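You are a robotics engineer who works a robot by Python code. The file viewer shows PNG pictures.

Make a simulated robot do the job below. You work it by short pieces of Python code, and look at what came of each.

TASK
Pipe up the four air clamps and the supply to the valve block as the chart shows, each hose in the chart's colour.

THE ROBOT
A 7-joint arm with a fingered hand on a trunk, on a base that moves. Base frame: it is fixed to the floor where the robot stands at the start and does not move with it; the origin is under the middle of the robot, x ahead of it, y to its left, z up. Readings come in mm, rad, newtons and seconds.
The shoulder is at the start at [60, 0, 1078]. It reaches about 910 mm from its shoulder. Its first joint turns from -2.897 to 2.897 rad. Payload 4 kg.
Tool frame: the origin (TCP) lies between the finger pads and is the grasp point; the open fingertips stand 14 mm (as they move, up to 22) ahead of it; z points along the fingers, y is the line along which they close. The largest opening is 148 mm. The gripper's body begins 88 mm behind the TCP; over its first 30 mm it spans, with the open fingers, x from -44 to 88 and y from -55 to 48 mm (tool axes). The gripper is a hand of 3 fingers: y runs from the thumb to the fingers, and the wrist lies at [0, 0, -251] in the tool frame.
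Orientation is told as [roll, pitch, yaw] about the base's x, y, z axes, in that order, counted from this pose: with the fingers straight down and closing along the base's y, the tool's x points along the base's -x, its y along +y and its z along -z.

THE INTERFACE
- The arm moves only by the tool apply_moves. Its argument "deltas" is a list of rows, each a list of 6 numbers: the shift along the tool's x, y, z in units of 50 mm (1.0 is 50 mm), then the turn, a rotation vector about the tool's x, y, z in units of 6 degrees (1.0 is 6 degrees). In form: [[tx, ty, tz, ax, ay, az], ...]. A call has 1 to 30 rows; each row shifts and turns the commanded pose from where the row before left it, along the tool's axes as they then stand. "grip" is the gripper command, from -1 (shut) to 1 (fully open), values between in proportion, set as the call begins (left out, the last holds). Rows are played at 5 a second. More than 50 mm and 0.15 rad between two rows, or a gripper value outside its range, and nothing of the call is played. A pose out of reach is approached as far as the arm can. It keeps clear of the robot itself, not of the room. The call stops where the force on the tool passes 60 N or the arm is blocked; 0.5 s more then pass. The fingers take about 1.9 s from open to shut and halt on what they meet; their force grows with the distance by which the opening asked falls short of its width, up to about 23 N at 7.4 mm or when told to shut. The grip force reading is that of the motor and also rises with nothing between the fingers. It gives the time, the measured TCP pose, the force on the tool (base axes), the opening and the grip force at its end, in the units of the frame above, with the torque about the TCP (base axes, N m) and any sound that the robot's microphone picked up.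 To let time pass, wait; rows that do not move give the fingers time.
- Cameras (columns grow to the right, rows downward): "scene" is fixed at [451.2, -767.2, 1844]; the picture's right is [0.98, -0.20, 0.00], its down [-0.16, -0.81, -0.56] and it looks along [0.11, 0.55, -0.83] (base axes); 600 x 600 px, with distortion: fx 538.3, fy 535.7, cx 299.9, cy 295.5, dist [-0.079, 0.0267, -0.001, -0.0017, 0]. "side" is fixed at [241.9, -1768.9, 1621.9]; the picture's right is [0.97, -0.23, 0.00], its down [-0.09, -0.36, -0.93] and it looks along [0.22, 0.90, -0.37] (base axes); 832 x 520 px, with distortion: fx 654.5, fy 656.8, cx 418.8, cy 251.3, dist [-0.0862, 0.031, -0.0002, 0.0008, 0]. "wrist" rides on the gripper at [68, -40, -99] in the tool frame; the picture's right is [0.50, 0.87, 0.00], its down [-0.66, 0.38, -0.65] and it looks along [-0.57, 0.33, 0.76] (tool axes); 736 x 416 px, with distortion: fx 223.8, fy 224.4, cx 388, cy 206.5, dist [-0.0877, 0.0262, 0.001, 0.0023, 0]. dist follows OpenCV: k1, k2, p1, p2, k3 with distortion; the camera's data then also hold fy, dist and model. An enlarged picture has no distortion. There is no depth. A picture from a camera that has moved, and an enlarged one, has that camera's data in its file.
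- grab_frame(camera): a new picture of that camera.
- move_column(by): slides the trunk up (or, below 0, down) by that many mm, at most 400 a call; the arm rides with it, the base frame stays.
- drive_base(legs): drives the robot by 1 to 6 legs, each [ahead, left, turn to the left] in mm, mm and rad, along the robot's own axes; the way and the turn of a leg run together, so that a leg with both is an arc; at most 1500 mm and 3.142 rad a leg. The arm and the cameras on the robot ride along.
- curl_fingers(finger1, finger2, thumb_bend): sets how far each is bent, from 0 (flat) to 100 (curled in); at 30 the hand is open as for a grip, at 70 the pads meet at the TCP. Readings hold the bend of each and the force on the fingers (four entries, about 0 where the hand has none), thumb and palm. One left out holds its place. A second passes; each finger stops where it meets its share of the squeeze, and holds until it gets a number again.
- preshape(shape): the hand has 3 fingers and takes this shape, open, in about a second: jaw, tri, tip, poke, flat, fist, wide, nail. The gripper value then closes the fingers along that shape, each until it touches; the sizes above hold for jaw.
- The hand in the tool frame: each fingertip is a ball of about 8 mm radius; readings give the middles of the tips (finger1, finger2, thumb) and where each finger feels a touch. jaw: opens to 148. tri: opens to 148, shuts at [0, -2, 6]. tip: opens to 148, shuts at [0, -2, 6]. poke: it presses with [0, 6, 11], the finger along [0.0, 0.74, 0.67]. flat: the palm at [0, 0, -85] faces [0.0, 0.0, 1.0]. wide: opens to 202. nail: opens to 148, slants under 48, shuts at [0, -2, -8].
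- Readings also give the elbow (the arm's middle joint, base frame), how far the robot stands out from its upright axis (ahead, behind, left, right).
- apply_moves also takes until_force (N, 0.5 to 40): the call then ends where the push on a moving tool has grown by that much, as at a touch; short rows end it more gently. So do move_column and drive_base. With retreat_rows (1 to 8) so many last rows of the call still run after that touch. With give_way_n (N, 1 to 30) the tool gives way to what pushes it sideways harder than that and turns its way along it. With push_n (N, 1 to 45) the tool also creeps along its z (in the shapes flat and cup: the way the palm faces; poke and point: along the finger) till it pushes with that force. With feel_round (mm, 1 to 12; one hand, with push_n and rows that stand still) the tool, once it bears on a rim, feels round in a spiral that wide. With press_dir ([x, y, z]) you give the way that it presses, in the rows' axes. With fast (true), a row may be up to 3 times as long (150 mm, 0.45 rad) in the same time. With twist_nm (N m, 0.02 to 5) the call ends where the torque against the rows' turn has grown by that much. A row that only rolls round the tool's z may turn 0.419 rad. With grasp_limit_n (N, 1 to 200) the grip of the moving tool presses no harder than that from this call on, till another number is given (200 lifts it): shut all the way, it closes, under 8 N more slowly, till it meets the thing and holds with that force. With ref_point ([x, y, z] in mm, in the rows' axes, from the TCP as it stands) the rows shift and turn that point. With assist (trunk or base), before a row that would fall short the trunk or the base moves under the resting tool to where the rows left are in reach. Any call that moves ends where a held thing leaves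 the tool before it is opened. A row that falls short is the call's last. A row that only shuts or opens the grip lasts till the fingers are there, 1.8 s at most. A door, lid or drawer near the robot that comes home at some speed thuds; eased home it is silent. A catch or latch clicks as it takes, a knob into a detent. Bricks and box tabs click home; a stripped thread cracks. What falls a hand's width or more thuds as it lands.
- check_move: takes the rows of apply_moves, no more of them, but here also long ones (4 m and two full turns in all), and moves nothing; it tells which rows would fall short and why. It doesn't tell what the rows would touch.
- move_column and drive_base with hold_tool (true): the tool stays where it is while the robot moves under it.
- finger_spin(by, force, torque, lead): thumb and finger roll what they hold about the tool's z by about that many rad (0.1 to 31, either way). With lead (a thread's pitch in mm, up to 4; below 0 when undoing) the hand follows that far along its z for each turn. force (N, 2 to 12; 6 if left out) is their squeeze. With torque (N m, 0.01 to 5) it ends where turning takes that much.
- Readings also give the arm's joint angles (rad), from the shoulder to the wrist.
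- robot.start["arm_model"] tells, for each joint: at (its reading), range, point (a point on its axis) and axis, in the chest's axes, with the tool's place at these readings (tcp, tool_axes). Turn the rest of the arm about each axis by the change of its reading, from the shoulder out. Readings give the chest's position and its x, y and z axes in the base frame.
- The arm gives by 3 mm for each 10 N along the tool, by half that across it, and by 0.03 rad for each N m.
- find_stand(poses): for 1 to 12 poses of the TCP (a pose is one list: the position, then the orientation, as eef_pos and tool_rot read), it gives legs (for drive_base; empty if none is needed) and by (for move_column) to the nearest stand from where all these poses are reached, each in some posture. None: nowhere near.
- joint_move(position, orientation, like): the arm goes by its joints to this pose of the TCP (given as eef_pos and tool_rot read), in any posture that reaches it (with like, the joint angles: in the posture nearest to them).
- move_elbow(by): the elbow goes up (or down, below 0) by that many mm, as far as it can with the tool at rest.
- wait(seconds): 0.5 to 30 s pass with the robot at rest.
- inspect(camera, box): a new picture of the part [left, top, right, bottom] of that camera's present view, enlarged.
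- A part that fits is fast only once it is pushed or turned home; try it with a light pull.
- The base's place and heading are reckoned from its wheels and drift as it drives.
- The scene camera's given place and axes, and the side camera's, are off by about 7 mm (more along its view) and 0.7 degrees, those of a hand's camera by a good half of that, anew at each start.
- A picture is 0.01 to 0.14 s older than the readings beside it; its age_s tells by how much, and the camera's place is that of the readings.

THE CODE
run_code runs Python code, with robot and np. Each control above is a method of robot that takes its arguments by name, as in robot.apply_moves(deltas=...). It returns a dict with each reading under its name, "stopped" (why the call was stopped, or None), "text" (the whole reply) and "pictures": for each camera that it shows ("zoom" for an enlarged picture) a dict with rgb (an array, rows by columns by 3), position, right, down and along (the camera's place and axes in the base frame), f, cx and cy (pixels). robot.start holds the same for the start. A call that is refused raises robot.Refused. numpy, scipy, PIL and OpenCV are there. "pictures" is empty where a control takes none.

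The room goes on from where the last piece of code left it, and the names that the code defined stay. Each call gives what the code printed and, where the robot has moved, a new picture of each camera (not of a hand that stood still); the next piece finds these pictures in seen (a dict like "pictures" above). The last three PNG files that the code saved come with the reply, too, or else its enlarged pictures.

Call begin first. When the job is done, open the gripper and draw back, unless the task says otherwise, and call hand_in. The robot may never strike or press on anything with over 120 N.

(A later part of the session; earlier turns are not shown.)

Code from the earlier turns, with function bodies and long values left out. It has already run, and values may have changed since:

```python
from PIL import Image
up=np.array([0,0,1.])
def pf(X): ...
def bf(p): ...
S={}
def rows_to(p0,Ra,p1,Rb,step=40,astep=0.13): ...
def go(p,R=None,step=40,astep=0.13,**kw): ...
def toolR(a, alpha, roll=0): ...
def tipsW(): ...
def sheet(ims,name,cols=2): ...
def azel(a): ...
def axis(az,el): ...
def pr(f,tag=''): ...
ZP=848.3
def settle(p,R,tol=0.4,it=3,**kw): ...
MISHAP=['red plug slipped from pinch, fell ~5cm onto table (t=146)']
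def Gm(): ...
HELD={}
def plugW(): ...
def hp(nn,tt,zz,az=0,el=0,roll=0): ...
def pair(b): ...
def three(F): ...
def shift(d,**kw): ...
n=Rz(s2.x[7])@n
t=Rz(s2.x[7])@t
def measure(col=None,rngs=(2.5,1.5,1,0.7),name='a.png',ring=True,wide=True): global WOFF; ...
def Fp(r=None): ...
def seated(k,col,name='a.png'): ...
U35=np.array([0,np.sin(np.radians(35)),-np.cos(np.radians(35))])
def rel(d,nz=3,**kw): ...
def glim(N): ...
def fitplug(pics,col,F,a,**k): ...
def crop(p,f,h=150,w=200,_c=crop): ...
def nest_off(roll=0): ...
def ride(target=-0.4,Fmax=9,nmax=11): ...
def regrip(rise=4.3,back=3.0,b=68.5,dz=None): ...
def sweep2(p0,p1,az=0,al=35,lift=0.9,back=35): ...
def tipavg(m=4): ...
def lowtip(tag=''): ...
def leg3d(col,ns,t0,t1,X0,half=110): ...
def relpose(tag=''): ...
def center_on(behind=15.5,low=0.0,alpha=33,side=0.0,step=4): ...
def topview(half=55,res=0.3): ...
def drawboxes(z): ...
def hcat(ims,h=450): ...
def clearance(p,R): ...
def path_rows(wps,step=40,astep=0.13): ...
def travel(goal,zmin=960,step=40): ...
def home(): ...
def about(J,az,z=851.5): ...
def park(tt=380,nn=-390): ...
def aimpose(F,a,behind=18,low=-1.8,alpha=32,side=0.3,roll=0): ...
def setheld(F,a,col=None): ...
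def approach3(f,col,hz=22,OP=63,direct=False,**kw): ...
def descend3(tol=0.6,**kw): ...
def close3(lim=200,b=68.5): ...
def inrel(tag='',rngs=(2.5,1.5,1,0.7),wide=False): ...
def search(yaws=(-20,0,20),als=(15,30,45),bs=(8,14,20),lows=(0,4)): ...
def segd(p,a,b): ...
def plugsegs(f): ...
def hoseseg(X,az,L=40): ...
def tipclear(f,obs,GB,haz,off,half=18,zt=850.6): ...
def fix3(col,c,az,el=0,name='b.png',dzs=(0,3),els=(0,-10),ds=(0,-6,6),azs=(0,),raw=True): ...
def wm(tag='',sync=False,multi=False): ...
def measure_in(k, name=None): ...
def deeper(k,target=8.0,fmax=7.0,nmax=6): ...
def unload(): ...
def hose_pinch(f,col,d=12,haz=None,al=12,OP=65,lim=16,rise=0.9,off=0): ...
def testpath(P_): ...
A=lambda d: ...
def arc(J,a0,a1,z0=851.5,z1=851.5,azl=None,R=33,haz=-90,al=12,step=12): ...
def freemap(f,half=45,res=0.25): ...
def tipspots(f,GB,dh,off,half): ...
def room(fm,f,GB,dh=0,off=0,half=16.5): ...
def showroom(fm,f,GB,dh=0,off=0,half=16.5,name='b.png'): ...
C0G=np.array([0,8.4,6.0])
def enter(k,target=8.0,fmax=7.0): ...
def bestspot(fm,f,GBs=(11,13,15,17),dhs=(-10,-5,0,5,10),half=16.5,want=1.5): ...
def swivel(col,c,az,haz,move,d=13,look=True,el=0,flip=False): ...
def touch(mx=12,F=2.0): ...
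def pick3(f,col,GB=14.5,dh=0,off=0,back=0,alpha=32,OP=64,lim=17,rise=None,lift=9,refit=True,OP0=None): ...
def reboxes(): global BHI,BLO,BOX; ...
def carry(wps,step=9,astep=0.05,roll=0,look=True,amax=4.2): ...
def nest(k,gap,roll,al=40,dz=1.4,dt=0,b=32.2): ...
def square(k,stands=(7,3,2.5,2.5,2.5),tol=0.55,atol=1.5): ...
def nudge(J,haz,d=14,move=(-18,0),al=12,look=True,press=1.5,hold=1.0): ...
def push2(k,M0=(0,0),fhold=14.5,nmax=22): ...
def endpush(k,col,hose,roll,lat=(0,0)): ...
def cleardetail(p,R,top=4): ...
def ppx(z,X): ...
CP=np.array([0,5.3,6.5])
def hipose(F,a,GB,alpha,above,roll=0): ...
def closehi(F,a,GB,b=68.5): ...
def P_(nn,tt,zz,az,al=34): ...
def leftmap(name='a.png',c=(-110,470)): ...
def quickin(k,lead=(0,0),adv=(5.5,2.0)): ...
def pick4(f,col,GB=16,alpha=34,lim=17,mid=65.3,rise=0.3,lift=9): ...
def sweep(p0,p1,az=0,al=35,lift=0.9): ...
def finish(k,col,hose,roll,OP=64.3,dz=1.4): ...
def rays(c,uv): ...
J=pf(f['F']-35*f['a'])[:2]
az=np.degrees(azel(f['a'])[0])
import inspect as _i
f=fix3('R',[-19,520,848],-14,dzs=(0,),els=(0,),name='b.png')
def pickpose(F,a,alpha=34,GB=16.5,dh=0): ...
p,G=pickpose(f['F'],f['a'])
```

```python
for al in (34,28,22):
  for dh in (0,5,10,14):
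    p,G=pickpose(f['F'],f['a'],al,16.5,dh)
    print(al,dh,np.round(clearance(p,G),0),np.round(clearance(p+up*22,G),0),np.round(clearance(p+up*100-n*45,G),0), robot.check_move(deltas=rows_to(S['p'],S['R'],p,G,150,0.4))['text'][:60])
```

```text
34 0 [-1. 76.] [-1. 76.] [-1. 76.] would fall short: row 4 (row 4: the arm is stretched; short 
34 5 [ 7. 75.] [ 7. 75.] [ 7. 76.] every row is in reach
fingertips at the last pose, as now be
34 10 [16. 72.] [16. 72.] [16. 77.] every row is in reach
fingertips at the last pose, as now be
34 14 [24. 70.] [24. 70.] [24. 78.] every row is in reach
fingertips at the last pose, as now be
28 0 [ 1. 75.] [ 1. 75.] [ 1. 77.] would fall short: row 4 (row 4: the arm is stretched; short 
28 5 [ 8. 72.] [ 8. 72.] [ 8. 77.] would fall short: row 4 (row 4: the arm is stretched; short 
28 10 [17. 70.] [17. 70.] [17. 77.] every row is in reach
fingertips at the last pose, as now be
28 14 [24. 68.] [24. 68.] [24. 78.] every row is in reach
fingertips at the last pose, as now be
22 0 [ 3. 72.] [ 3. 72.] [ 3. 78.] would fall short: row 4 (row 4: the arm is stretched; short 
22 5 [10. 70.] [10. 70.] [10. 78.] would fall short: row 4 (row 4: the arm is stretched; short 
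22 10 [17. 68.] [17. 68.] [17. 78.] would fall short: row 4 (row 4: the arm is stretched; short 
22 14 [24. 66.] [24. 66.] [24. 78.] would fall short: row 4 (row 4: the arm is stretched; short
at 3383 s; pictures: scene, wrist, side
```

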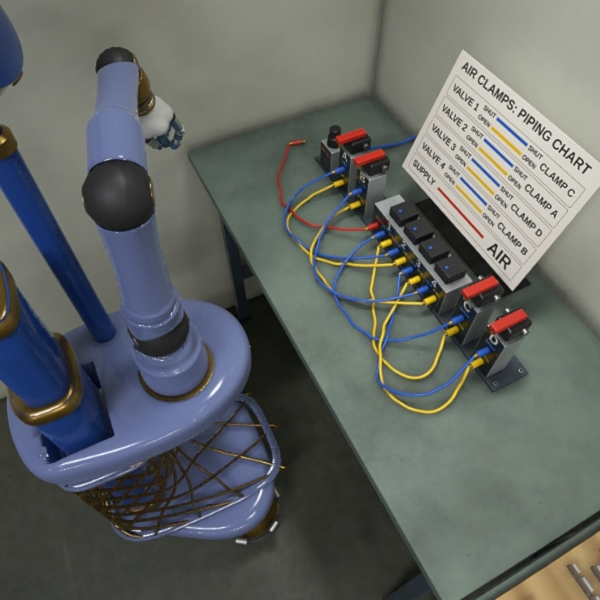

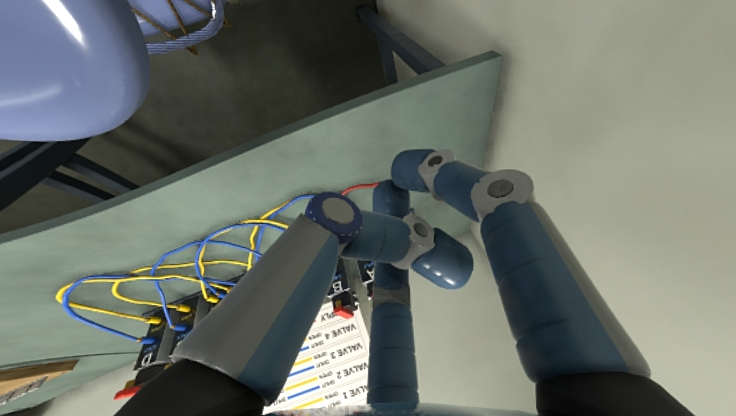

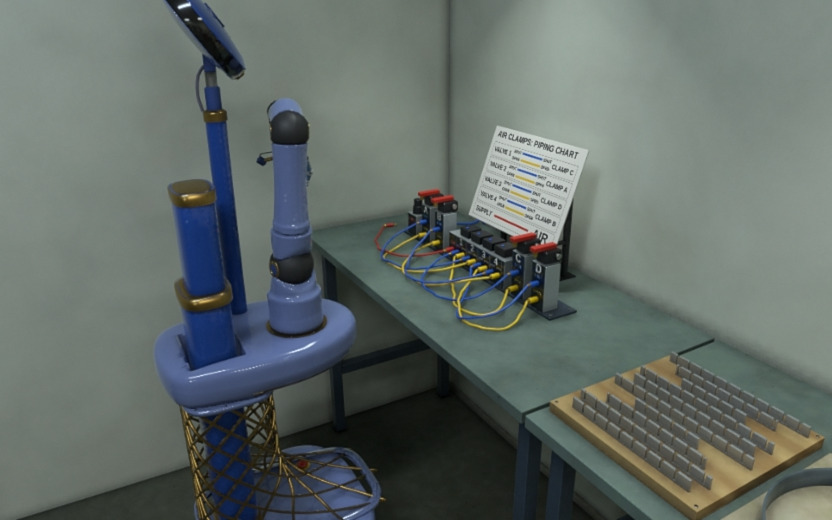

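```python
J=pf(f['F']-32.5*f['a'])[:2];print(J)
arc(J,-54,-18,R=44,haz=20,al=30,step=8)
park()
leftmap('a.png',c=(-90,460))
f=fix3('R',[-20,524,848],5,dzs=(0,),els=(0,),name='b.png')
```

```text
[-38.73910103 522.93105795]
start [-14.5 486.1 849.3] 
end [  3.2 509.9 852.2] 
fix3 F [ -8.8 529.2 847.5] az/el [ 0.6 -0. ] [69, 66] 124 0.09
   centre [-21.8 529.1 847.5]
at 3396 s; pictures: scene, wrist, side, a.png, b.png
```

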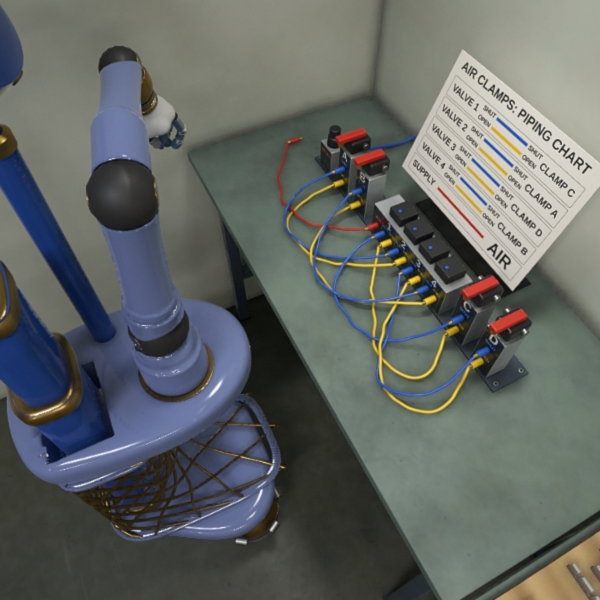

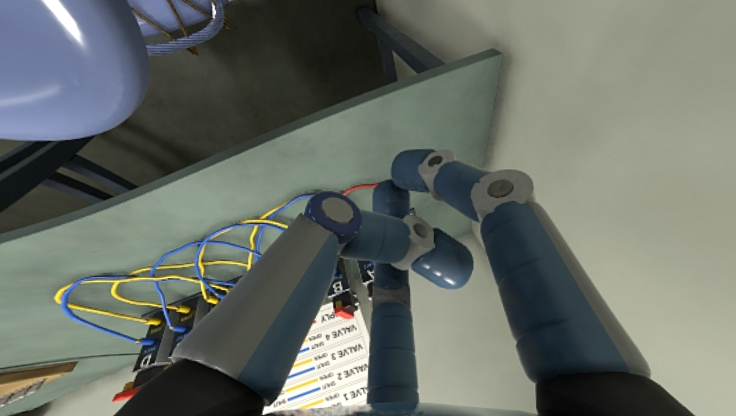

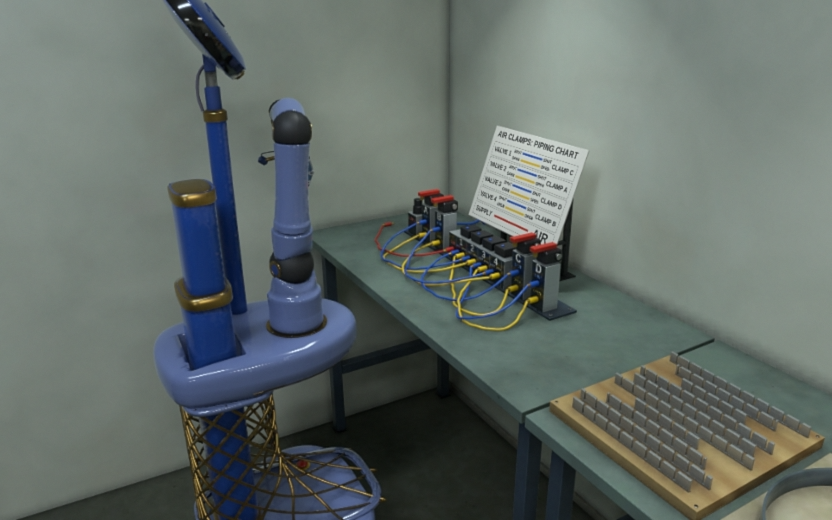

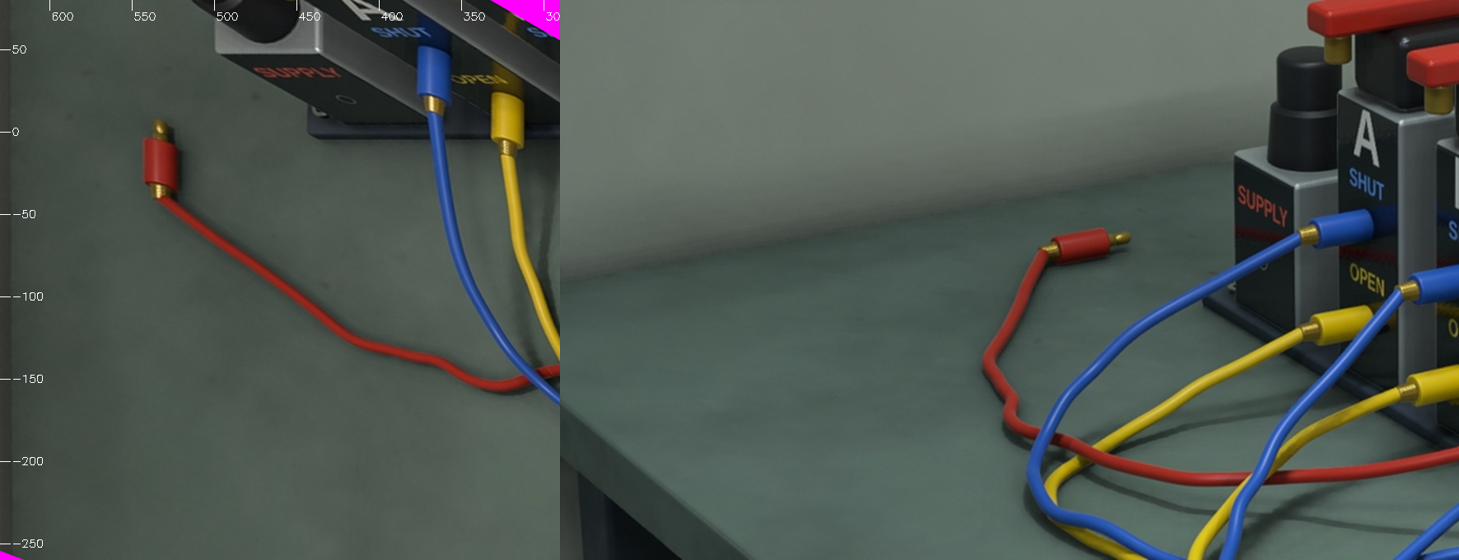

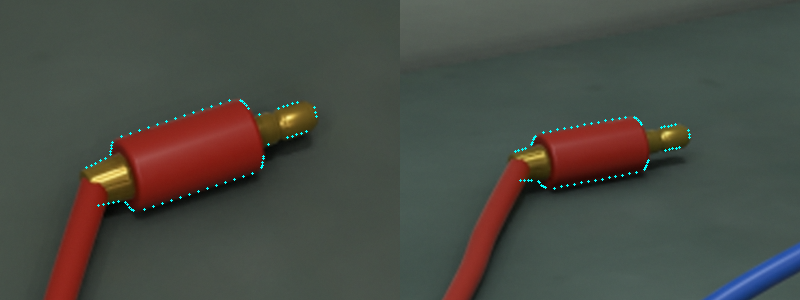

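```python
for al in (34,):
  for dh in (0,3,6):
    p,G=pickpose(f['F'],f['a'],al,16.5,dh)
    print(al,dh,np.round(clearance(p,G),0), [robot.check_move(deltas=rows_to(S['p'],S['R'],p+d,G,150,0.4))['text'][:40] for d in (-up*5,up*22,up*110-n*45)])
```

```text
34 0 [15. 68.] ['every row is in reach\nfingertips at the ', 'every row is in reach\nfingertips at the ', 'every row is in reach\nfingertips at the ']
34 3 [21. 69.] ['every row is in reach\nfingertips at the ', 'every row is in reach\nfingertips at the ', 'every row is in reach\nfingertips at the ']
34 6 [27. 70.] ['every row is in reach\nfingertips at the ', 'every row is in reach\nfingertips at the ', 'every row is in reach\nfingertips at the ']
at 3396 s; pictures: scene, wrist, side
```

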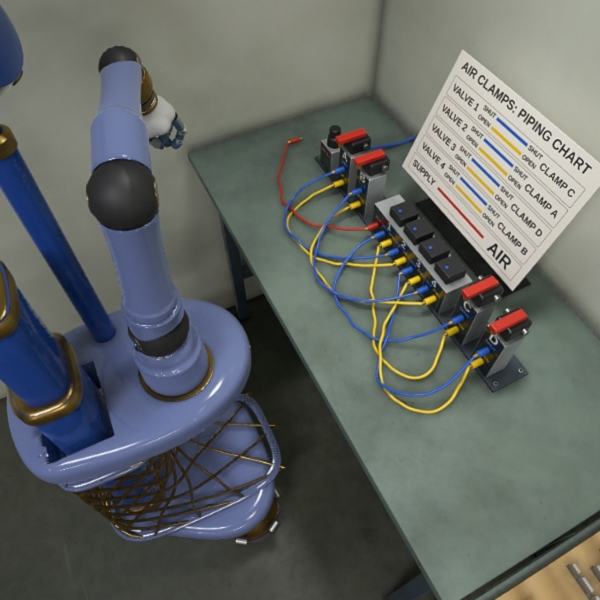

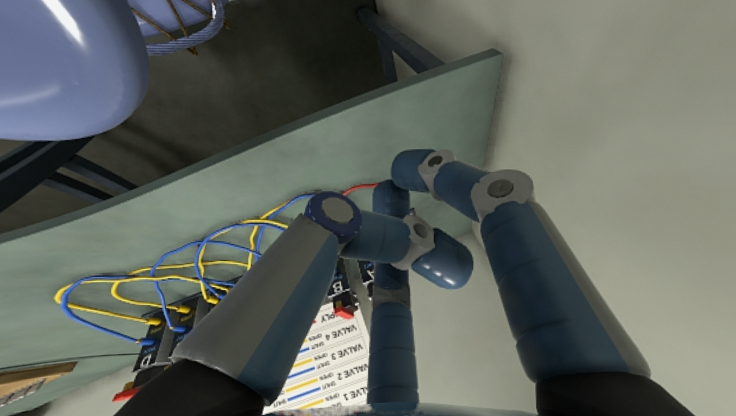

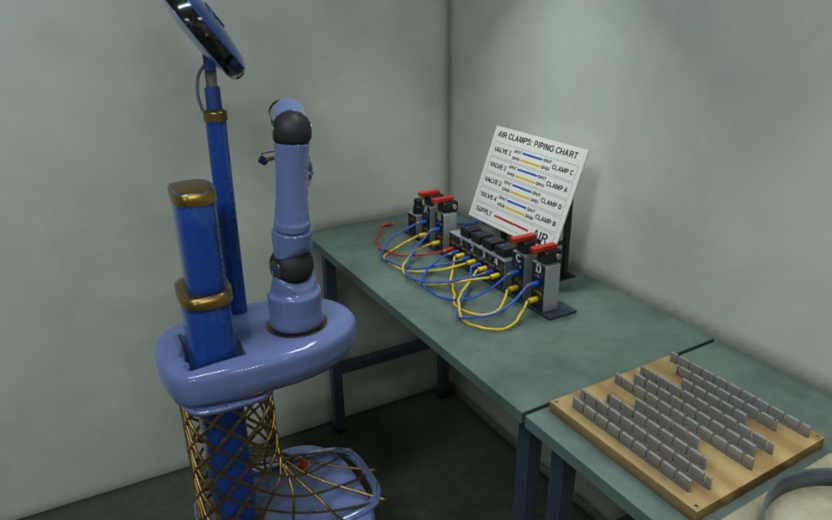

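```python
pick3(f,'R',alpha=34,rise=0.9,GB=16.5,dh=2,lift=6)
Image.fromarray(np.asarray(S['ov'])).save('a.png')
```

```text
above inl 164 [54, 66, 51] behind 19.8 side -3.7 low 21.2 yaw -2.4 alpha 33.6
   refit d [-1.2 -0.8  1.3] [-0.4  0.2]
touch [[-26.5, 545.3, 850.2], [-25.3, 512.5, 850.6]] [-0.   0.3  2.8] stopped in row 10: t
rise 0.9 bend [66.0, 67.0] ff [7.8, 6.6] gap 25.4 F [0.  0.1 3.3]
held behind 14.7 above 1.5 yaw -2.4 alpha 35.6 inl 31 c [0. 7. 8.] gap 24.2 ff [5.4, 5.5] F [ 0.   0.1 -0.2]
at 3409 s; pictures: scene, wrist, side, a.png
```

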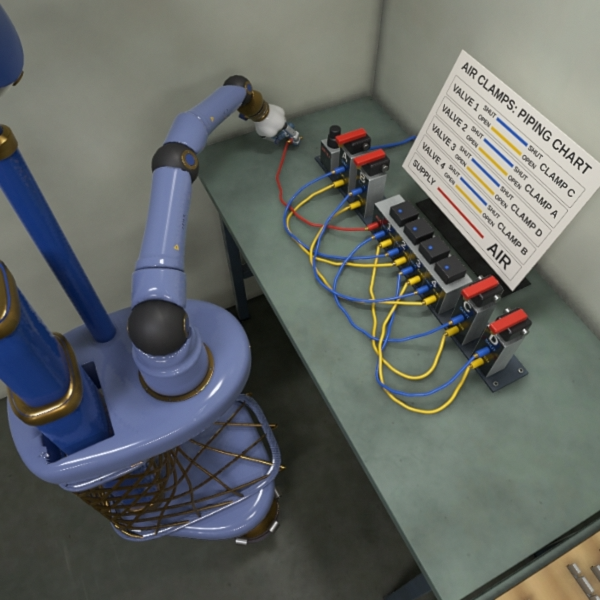

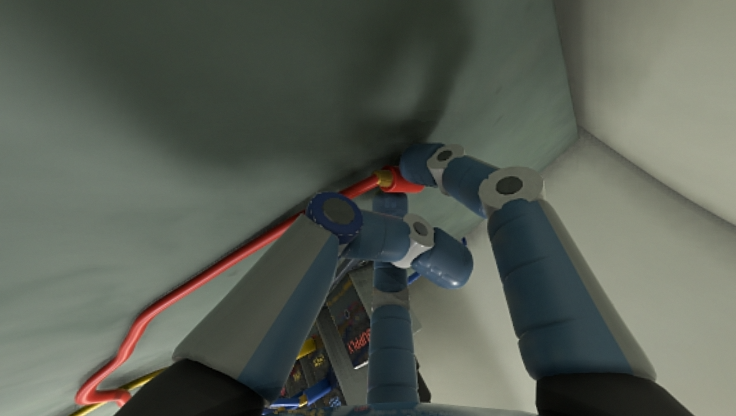

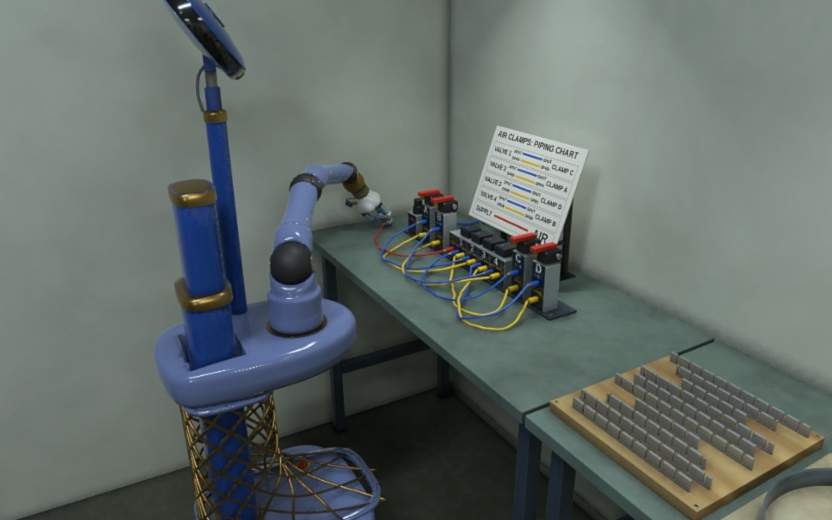

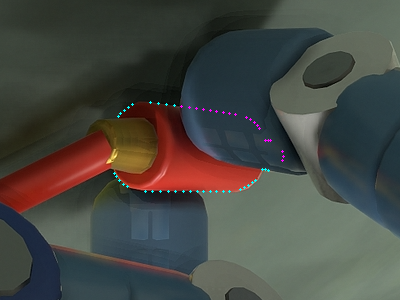

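```python
carry([(-22,510,855,0),(-32,480,855,0),(-36,450,855,0),(-36,422,855,0)],step=7)
f=measure()
```

```text
[-22, 510, 855, 0] behind 14.9 above 1.6 yaw -2.9 alpha 35.4 inl 33 c [0. 7. 8.] gap 24.2 ff [5.5, 5.3] F [-0.3  0.1 -0.1]
[-32, 480, 855, 0] behind 14.9 above 1.7 yaw -2.8 alpha 35.4 inl 32 c [0. 7. 8.] gap 24.2 ff [5.5, 5.3] F [ 0.2  0.  -0.2]
[-36, 450, 855, 0] behind 15.5 above 2.0 yaw -2.5 alpha 33.3 inl 33 c [0. 7. 8.] gap 24.2 ff [5.4, 5.3] F [-0.8  0.6 -0.2]
[-36, 422, 855, 0] behind 15.5 above 2.3 yaw -2.3 alpha 30.0 inl 32 c [0. 7. 8.] gap 24.2 ff [5.3, 5.1] F [ 1.3  0.4 -0.3]
held F [-34.8 422.  851.9] az/el [-2.1  2. ] [33, 29, 34] 88 0.1
   tip [-20.9 421.5 852.4] yaw/alpha [-4.4 31.1] pinch behind 16.5 side -0.7 above 4.1 woff [0. 0. 0.]
at 3415 s; pictures: scene, wrist, side, a.png
```

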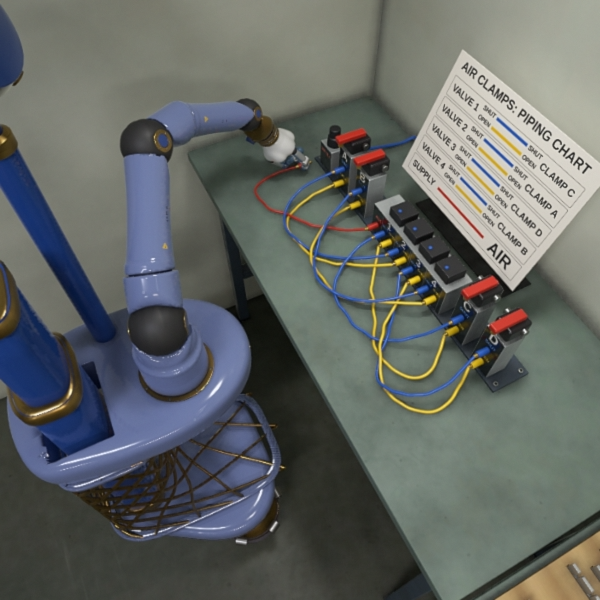

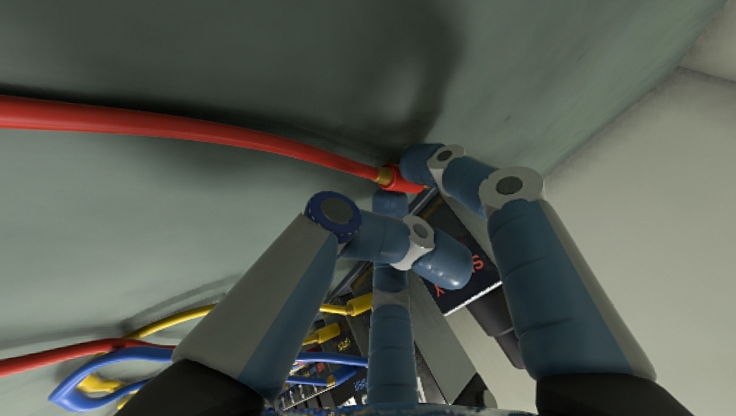

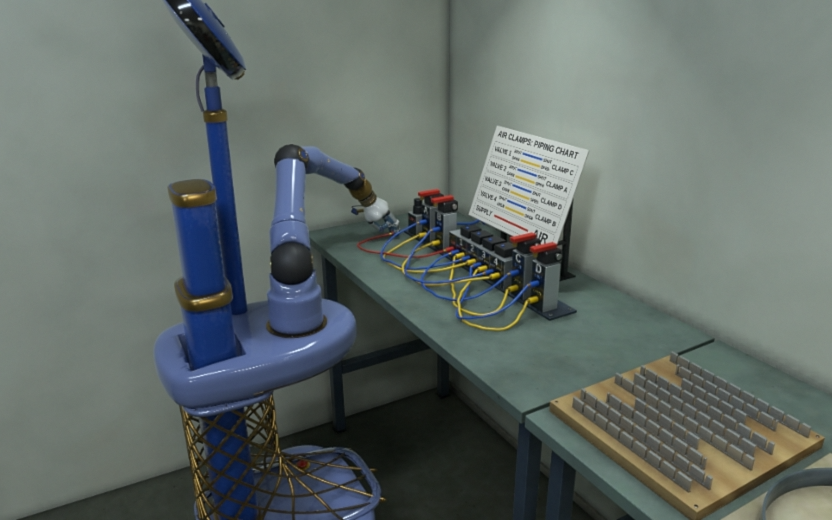

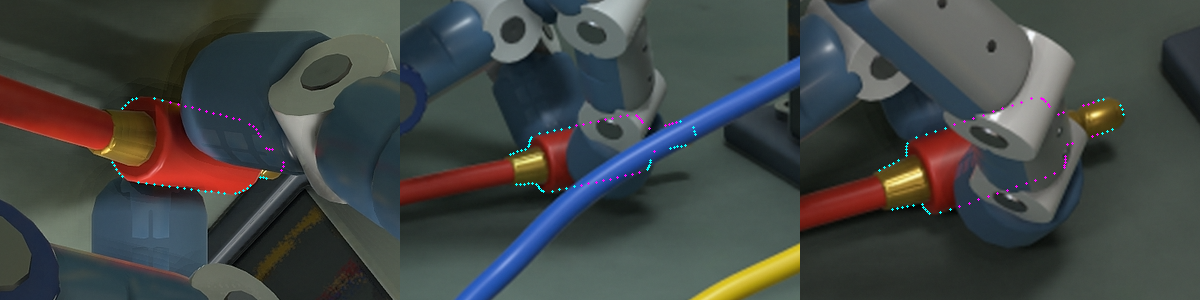

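```python
leftmap('a.png',c=(-130,430))
print(Fp(), np.degrees(np.arccos(-S['R'][2,2])))
```

```text
[ 1.25292275  0.36081099 -0.3       ] 33.174957474976175
at 3415 s; pictures: a.png
```

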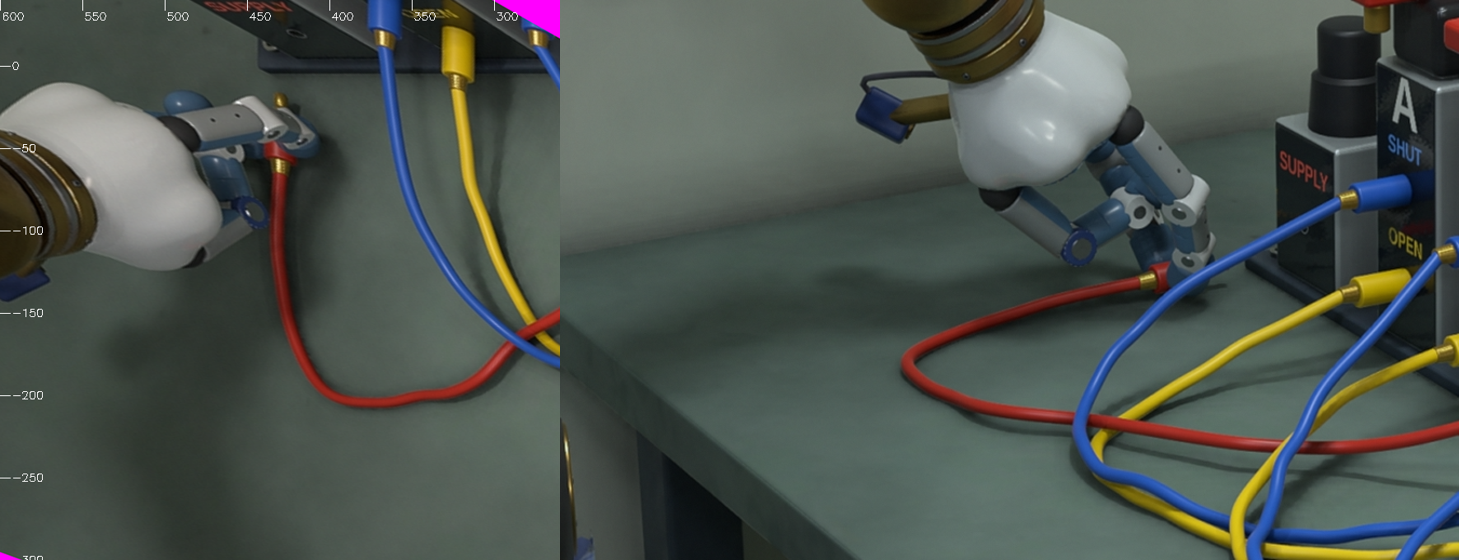

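```python
r=go(*hp(-26,420,857,0,6),step=5,astep=0.04);print(r['stopped']);wm('1')
r=go(*hp(-20,420,857.5,0,10),step=5,astep=0.04);print(r['stopped']);wm('2')
f=measure();print(Fp().round(1),pf(tipsW()[:2]).round(1))
```

```text
None
1 behind 15.5 above 2.8 yaw -4.0 alpha 28.8 inl 35 c [0. 7. 8.] gap 24.2 ff [5.1, 4.8] F [-0.4  0.2 -0.2]
None
2 behind 15.2 above 3.0 yaw -5.1 alpha 30.1 inl 33 c [0. 7. 7.] gap 23.3 ff [4.9, 4.6] F [-0.2  0.4 -0.4]
held F [-21.6 419.2 858. ] az/el [-1.7 10. ] [35, 21, 36] 82 0.1
   tip [ -7.8 418.8 860.4] yaw/alpha [-5.7 31.2] pinch behind 16.1 side -0.4 above 5.5 woff [0. 0. 0.]
[-0.2  0.4 -0.4] [[-38.6 430.8 860.2]
 [-38.2 407.5 861. ]]
at 3418 s; pictures: scene, wrist, side, a.png
```

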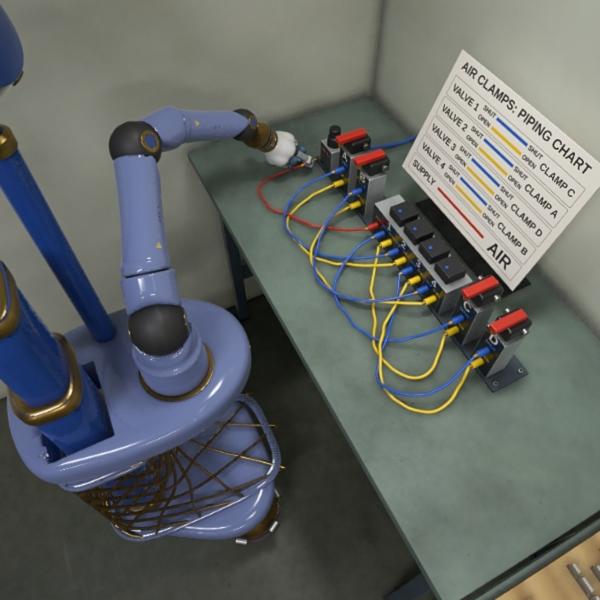

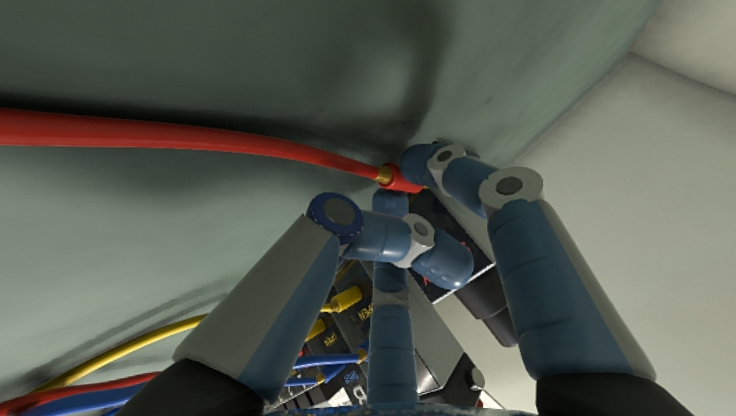

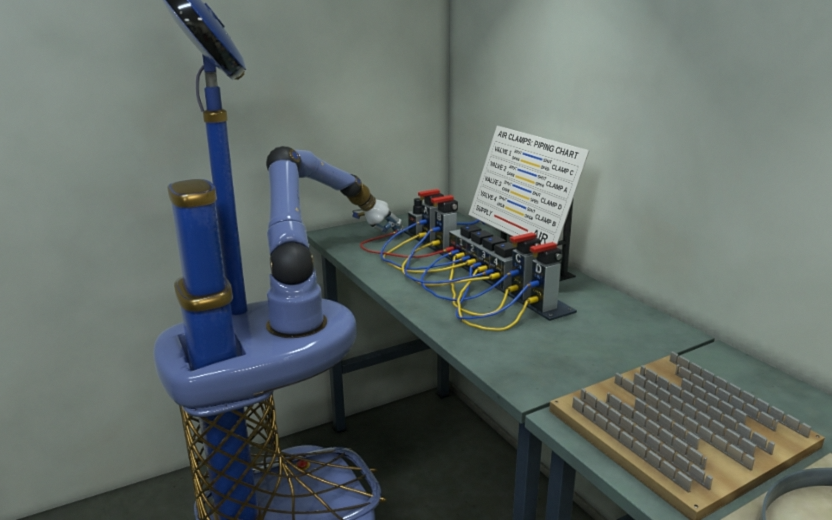

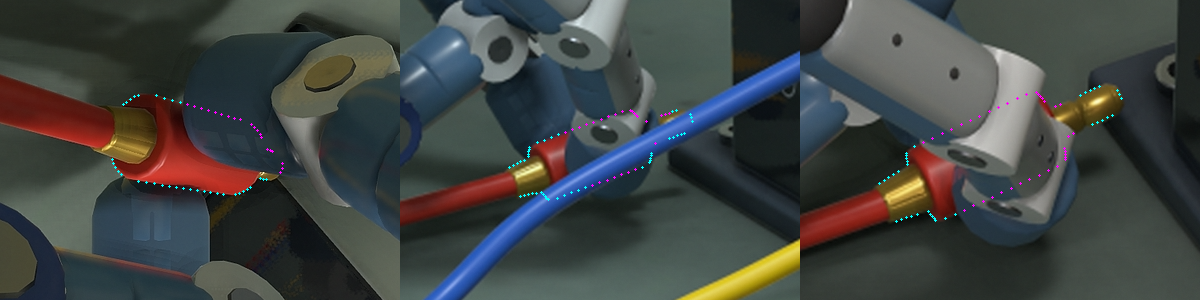

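```python
r=rel(n*14.5-up*1.0,step=4,nz=0);print(r['stopped'],Fp().round(1),r['finger forces'][:2])
r=rel(-up*4.0,step=2,nz=2);print(r['stopped'],Fp().round(1),r['finger forces'][:2])
f=measure();print(Fp().round(1),pf(tipsW()[:2]).round(1))
```

```text
None [ 0.5 -0.  -1. ] [2.5, 2.3]
stopped in row 4: the held thing left the tool; the commanded pose is now the measured one [-0.7  0.   1.6] [1.3, 1.1]
held F [ -5.6 418.9 851.8] az/el [-0.9  9.8] [26, 24, 27] 61 0.13
   tip [  8.2 418.7 854.1] yaw/alpha [-5.  31.4] pinch behind 17.9 side -0.1 above 6.1 woff [0. 0. 0.]
[-0.7  0.   1.6] [[-24.1 431.7 854.9]
 [-24.5 406.4 854.6]]
at 3421 s; pictures: scene, wrist, side, a.png
```

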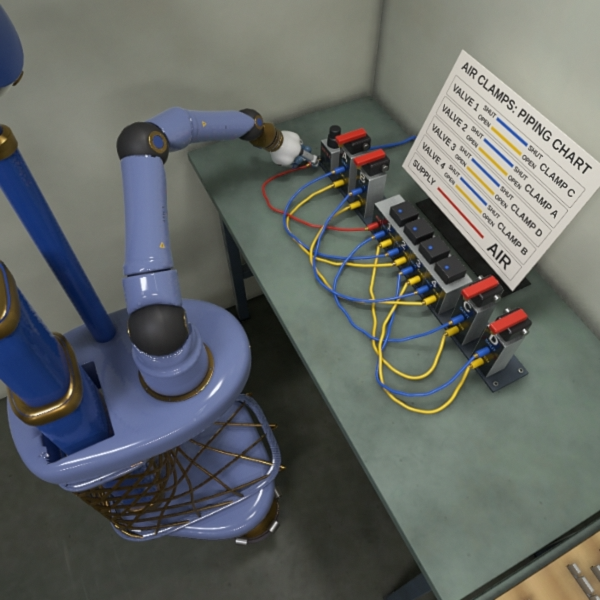

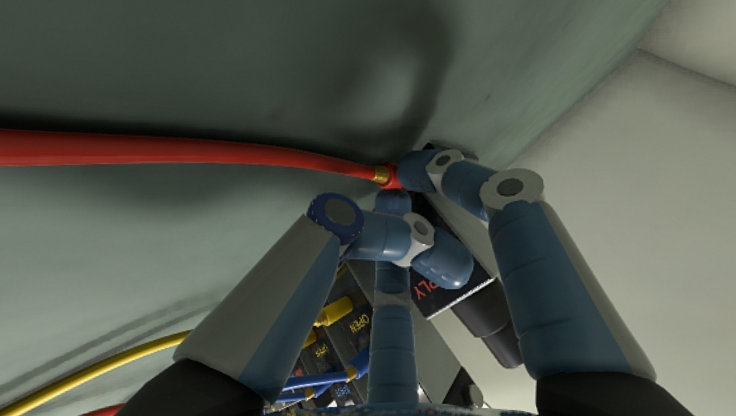

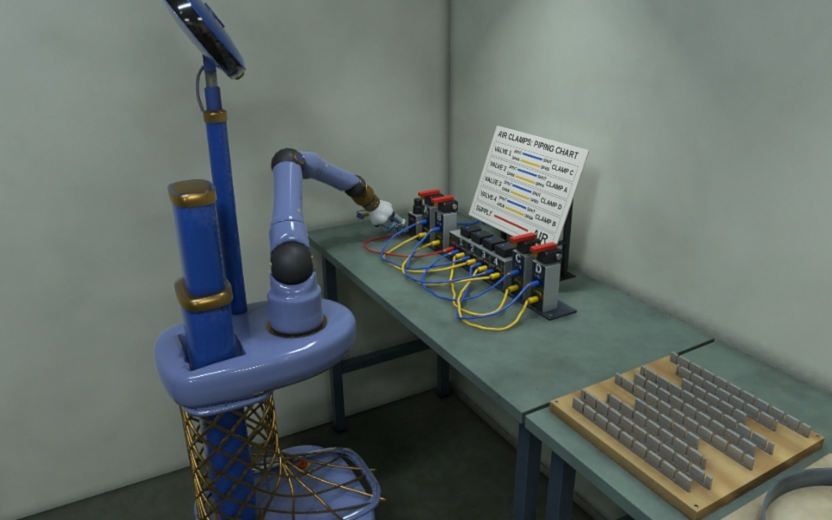

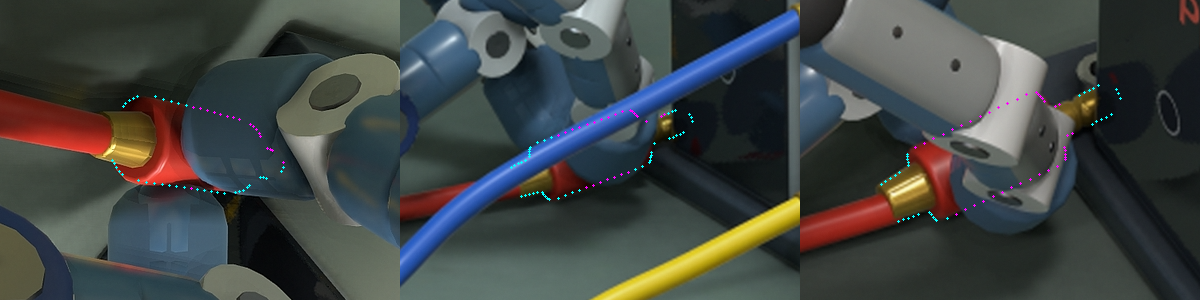

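```python
S['holding']=False
F0,a0=plugW()
r=pair(66);print(r['bend'][:2],r['finger forces'][:2],pf(tipsW()[:2]).round(1).tolist(),Fp().round(1))
r=pair(65);print(r['bend'][:2],r['finger forces'][:2],pf(tipsW()[:2]).round(1).tolist(),Fp().round(1))
r=rel(n*2.0-up*2.0,step=2,nz=1);print(r['finger forces'][:2],pf(tipsW()[:2]).round(1).tolist(),Fp().round(1))
z=touch(6)
setheld(F0,a0);o=inrel('caged');pr(HELD['f'],'plug')
sheet([crop(p_,HELD['f']) for p_ in HELD['pics']],'a.png',3)
```

```text
[66.0, 66.0] [1.9, 0.1] [[-25.0, 433.3, 857.6], [-22.0, 406.3, 857.0]] [0.2 0.1 1.6]
[65.0, 65.0] [0.2, 0.0] [[-25.2, 433.5, 855.3], [-22.2, 403.0, 856.8]] [-0.2  0.1  0.2]
[0.6, 0.0] [[-22.0, 432.3, 854.5], [-19.2, 403.1, 855.8]] [-0.4  0.5  0.4]
touch [[-21.9, 433.0, 849.1], [-19.3, 403.5, 850.2]] [-0.1  0.4  0.8] stopped in row 6: th
   caged inl 63 [35, 12, 24] behind 19.4 side -0.8 low -1.8 yaw 0.1 alpha 35.1
plug F [ -4.4 417.9 852.2] az/el [4.2 6.1] [35, 12, 24] 63 0.12
at 3428 s; pictures: scene, wrist, side, a.png
```

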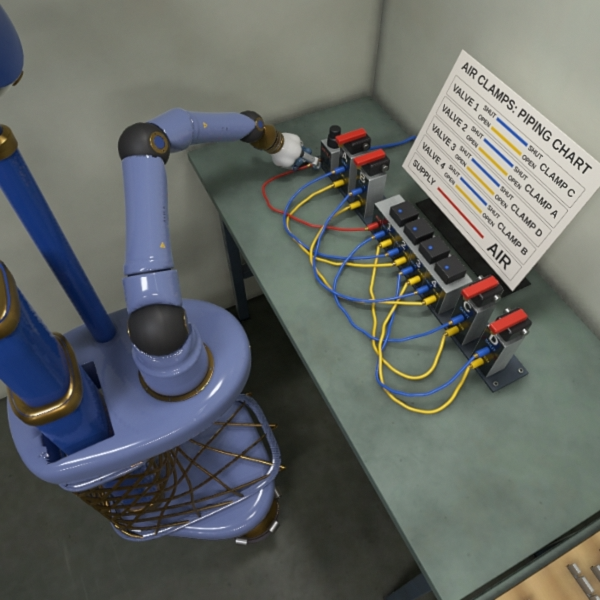

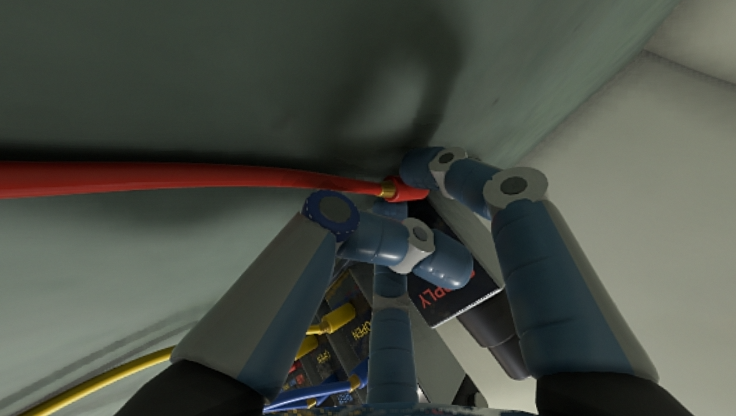

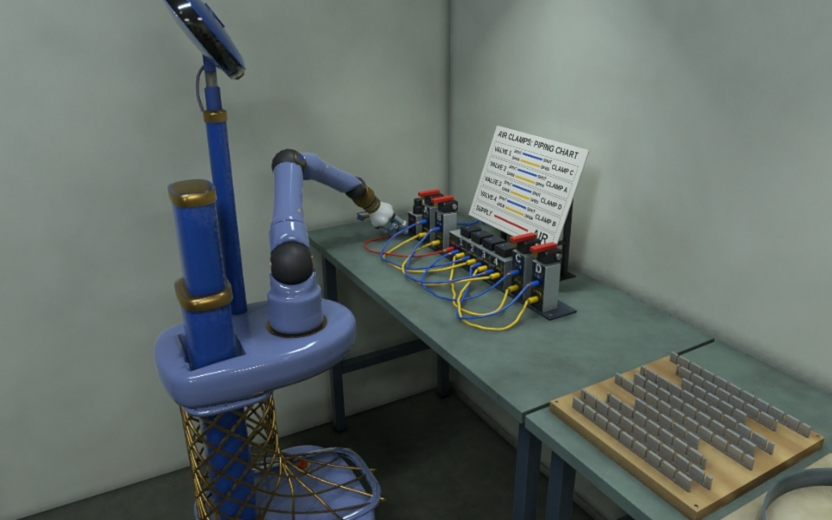

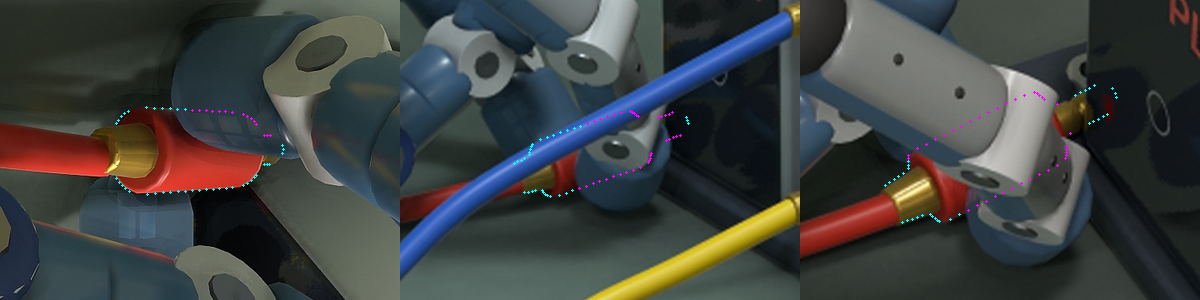

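```python
glim(17);shift(up*0.5)
F1,a1=bf([-5.5,418,852.3]),axis(0,np.radians(10))
closehi(F1,a1,15.5)
r=rel(up*4,step=2,nz=1);print(r['stopped'],r['finger forces'][:2],Fp().round(1))
r=rel(up*3-n*20,step=5,nz=2);print(r['stopped'],r['finger forces'][:2],Fp().round(1))
wm('up',multi=True,sync=True)
f=measure()
```

```text
bend [68.0, 65.0] ff [6.9, 4.8] gap 25.3 F [0.3 0.4 2.3]
held behind 15.9 above 1.0 yaw 9.3 alpha 31.1 inl 35 c [-1.  6.  7.] gap 25.3 ff [6.9, 4.8] F [0.3 0.4 2.3]
None [3.7, 3.2] [-0.   0.3  0. ]
stopped in row 6: the held thing left the tool; the commanded pose is now the measured one [1.8, 0.0] [-1.4  0.5  2.1]
up behind 20.4 above 2.7 yaw 12.8 alpha 32.2 inl 6 c [-0.  7.  6.] gap 21.2 ff [1.8, 0.0] F [-1.4  0.5  2.1]
held F [-24.2 412.2 852.9] az/el [-5.2  7.4] [3, 11, 11] 18 0.08
   tip [-10.3 410.9 854.7] yaw/alpha [-9.4 33.8] pinch behind 14.2 side 3.9 above 5.4 woff [0. 0. 0.]
at 3433 s; pictures: scene, wrist, side, a.png
```

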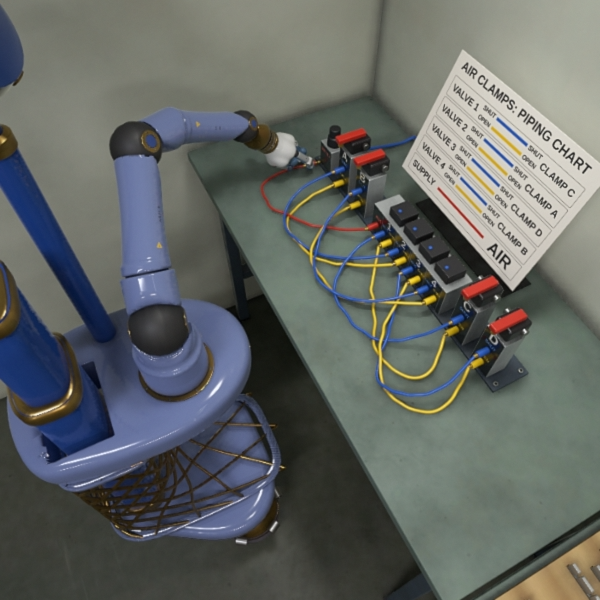

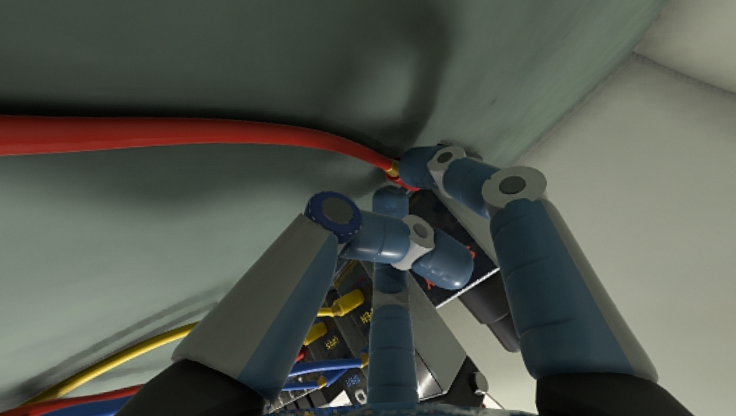

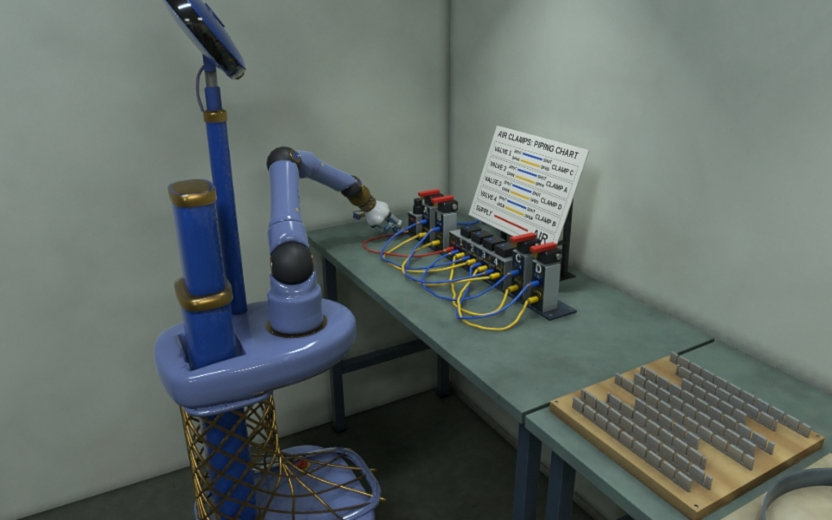

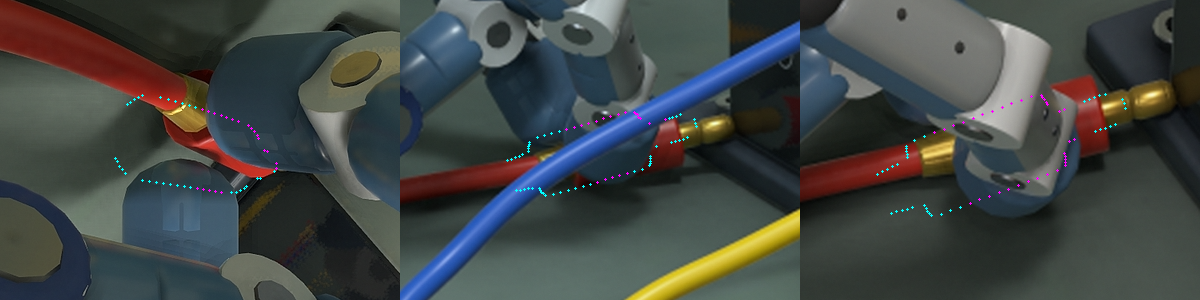

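```python
S['holding']=False
MISHAP.append('red plug slipped ~0.5 cm twice during regrip at base plate')
print(pf(tipsW()[:2]).round(1),S['r']['bend'])
pics=three(bf([-24,418,850]));best=None
for nn in (-16,-12):
  for tt in (410,414,418):
    for az in (-25,-12):
        f_=fitplug(pics,'R',bf([nn,tt,851.5]),axis(np.radians(az),np.radians(9)),rngs=(3,2,1.2,0.8))
        if best is None or f_['inl']>best['inl']: best=f_
pr(best,'plug');sheet([crop(p_,best) for p_ in pics],'a.png',3)
```

```text
[[-38.9 428.  856.9]
 [-38.2 406.8 855.9]] [67.0, 68.0, 100.0]
plug F [-13.  414.8 850.8] az/el [-12.4   6. ] [23, 40, 38] 86 0.12
at 3433 s; pictures: a.png
```

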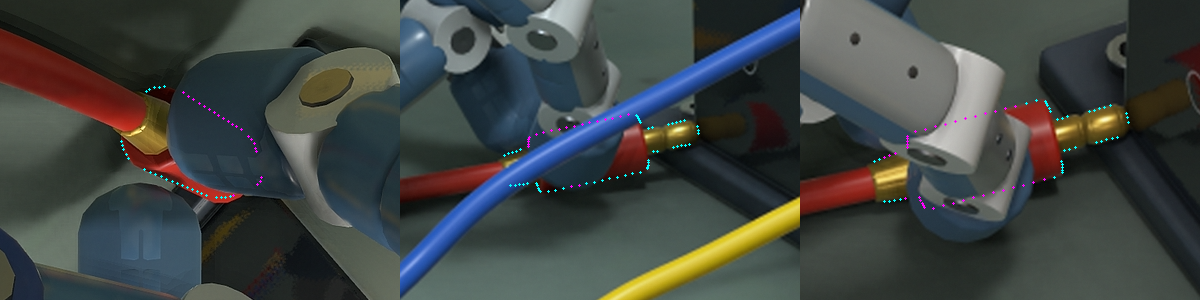

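```python
F0,a0=best['F'],best['a']
r=pair(66);print(r['bend'][:2],r['finger forces'][:2],pf(tipsW()[:2]).round(1).tolist(),Fp().round(1))
r=pair(65);print(r['bend'][:2],r['finger forces'][:2],pf(tipsW()[:2]).round(1).tolist(),Fp().round(1))
r=rel(n*9.0-up*2.5+t*1.0,step=3,nz=1);print(r['finger forces'][:2],pf(tipsW()[:2]).round(1).tolist(),Fp().round(1))
z=touch(8)
def refit(F0,a0,name='a.png',dns=(0,-3,3),dts=(0,3),azs=(0,8),col='R'):
    pics=three(F0-8*a0);best=None;az,el=azel(a0)
    for dn in dns:
        for dt in dts:
            for da in azs:
                f_=fitplug(pics,col,F0+dn*n+dt*t,axis(az+np.radians(da),el),rngs=(3,2,1.2,0.8))
                if best is None or f_['inl']>best['inl']: best=f_
    pr(best,'plug');sheet([crop(p_,best) for p_ in pics],name,3);return best
best=refit(F0,a0)
print('hand az',np.degrees(azel(Gm()[:,1])).round(1))
```

```text
[66.0, 66.0] [2.3, 0.0] [[-37.7, 430.1, 856.6], [-37.2, 405.6, 857.1]] [-0.1  0.6  1.1]
[65.0, 65.0] [0.0, 0.1] [[-36.3, 432.1, 856.8], [-34.7, 403.0, 857.1]] [-0.1  0.5  0.4]
[0.1, 0.1] [[-27.7, 433.6, 855.4], [-26.4, 404.2, 855.6]] [0.1 0.5 0. ]
touch [[-30.1, 432.9, 850.3], [-28.4, 402.7, 851.9]] [ 0.6 -0.5  1.9] stopped in row 7: th
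plug F [-13.9 414.7 851.7] az/el [-11.7   7.4] [34, 29, 29] 63 0.19
hand az [ 4.6 41.1]
at 3439 s; pictures: scene, wrist, side, a.png
```

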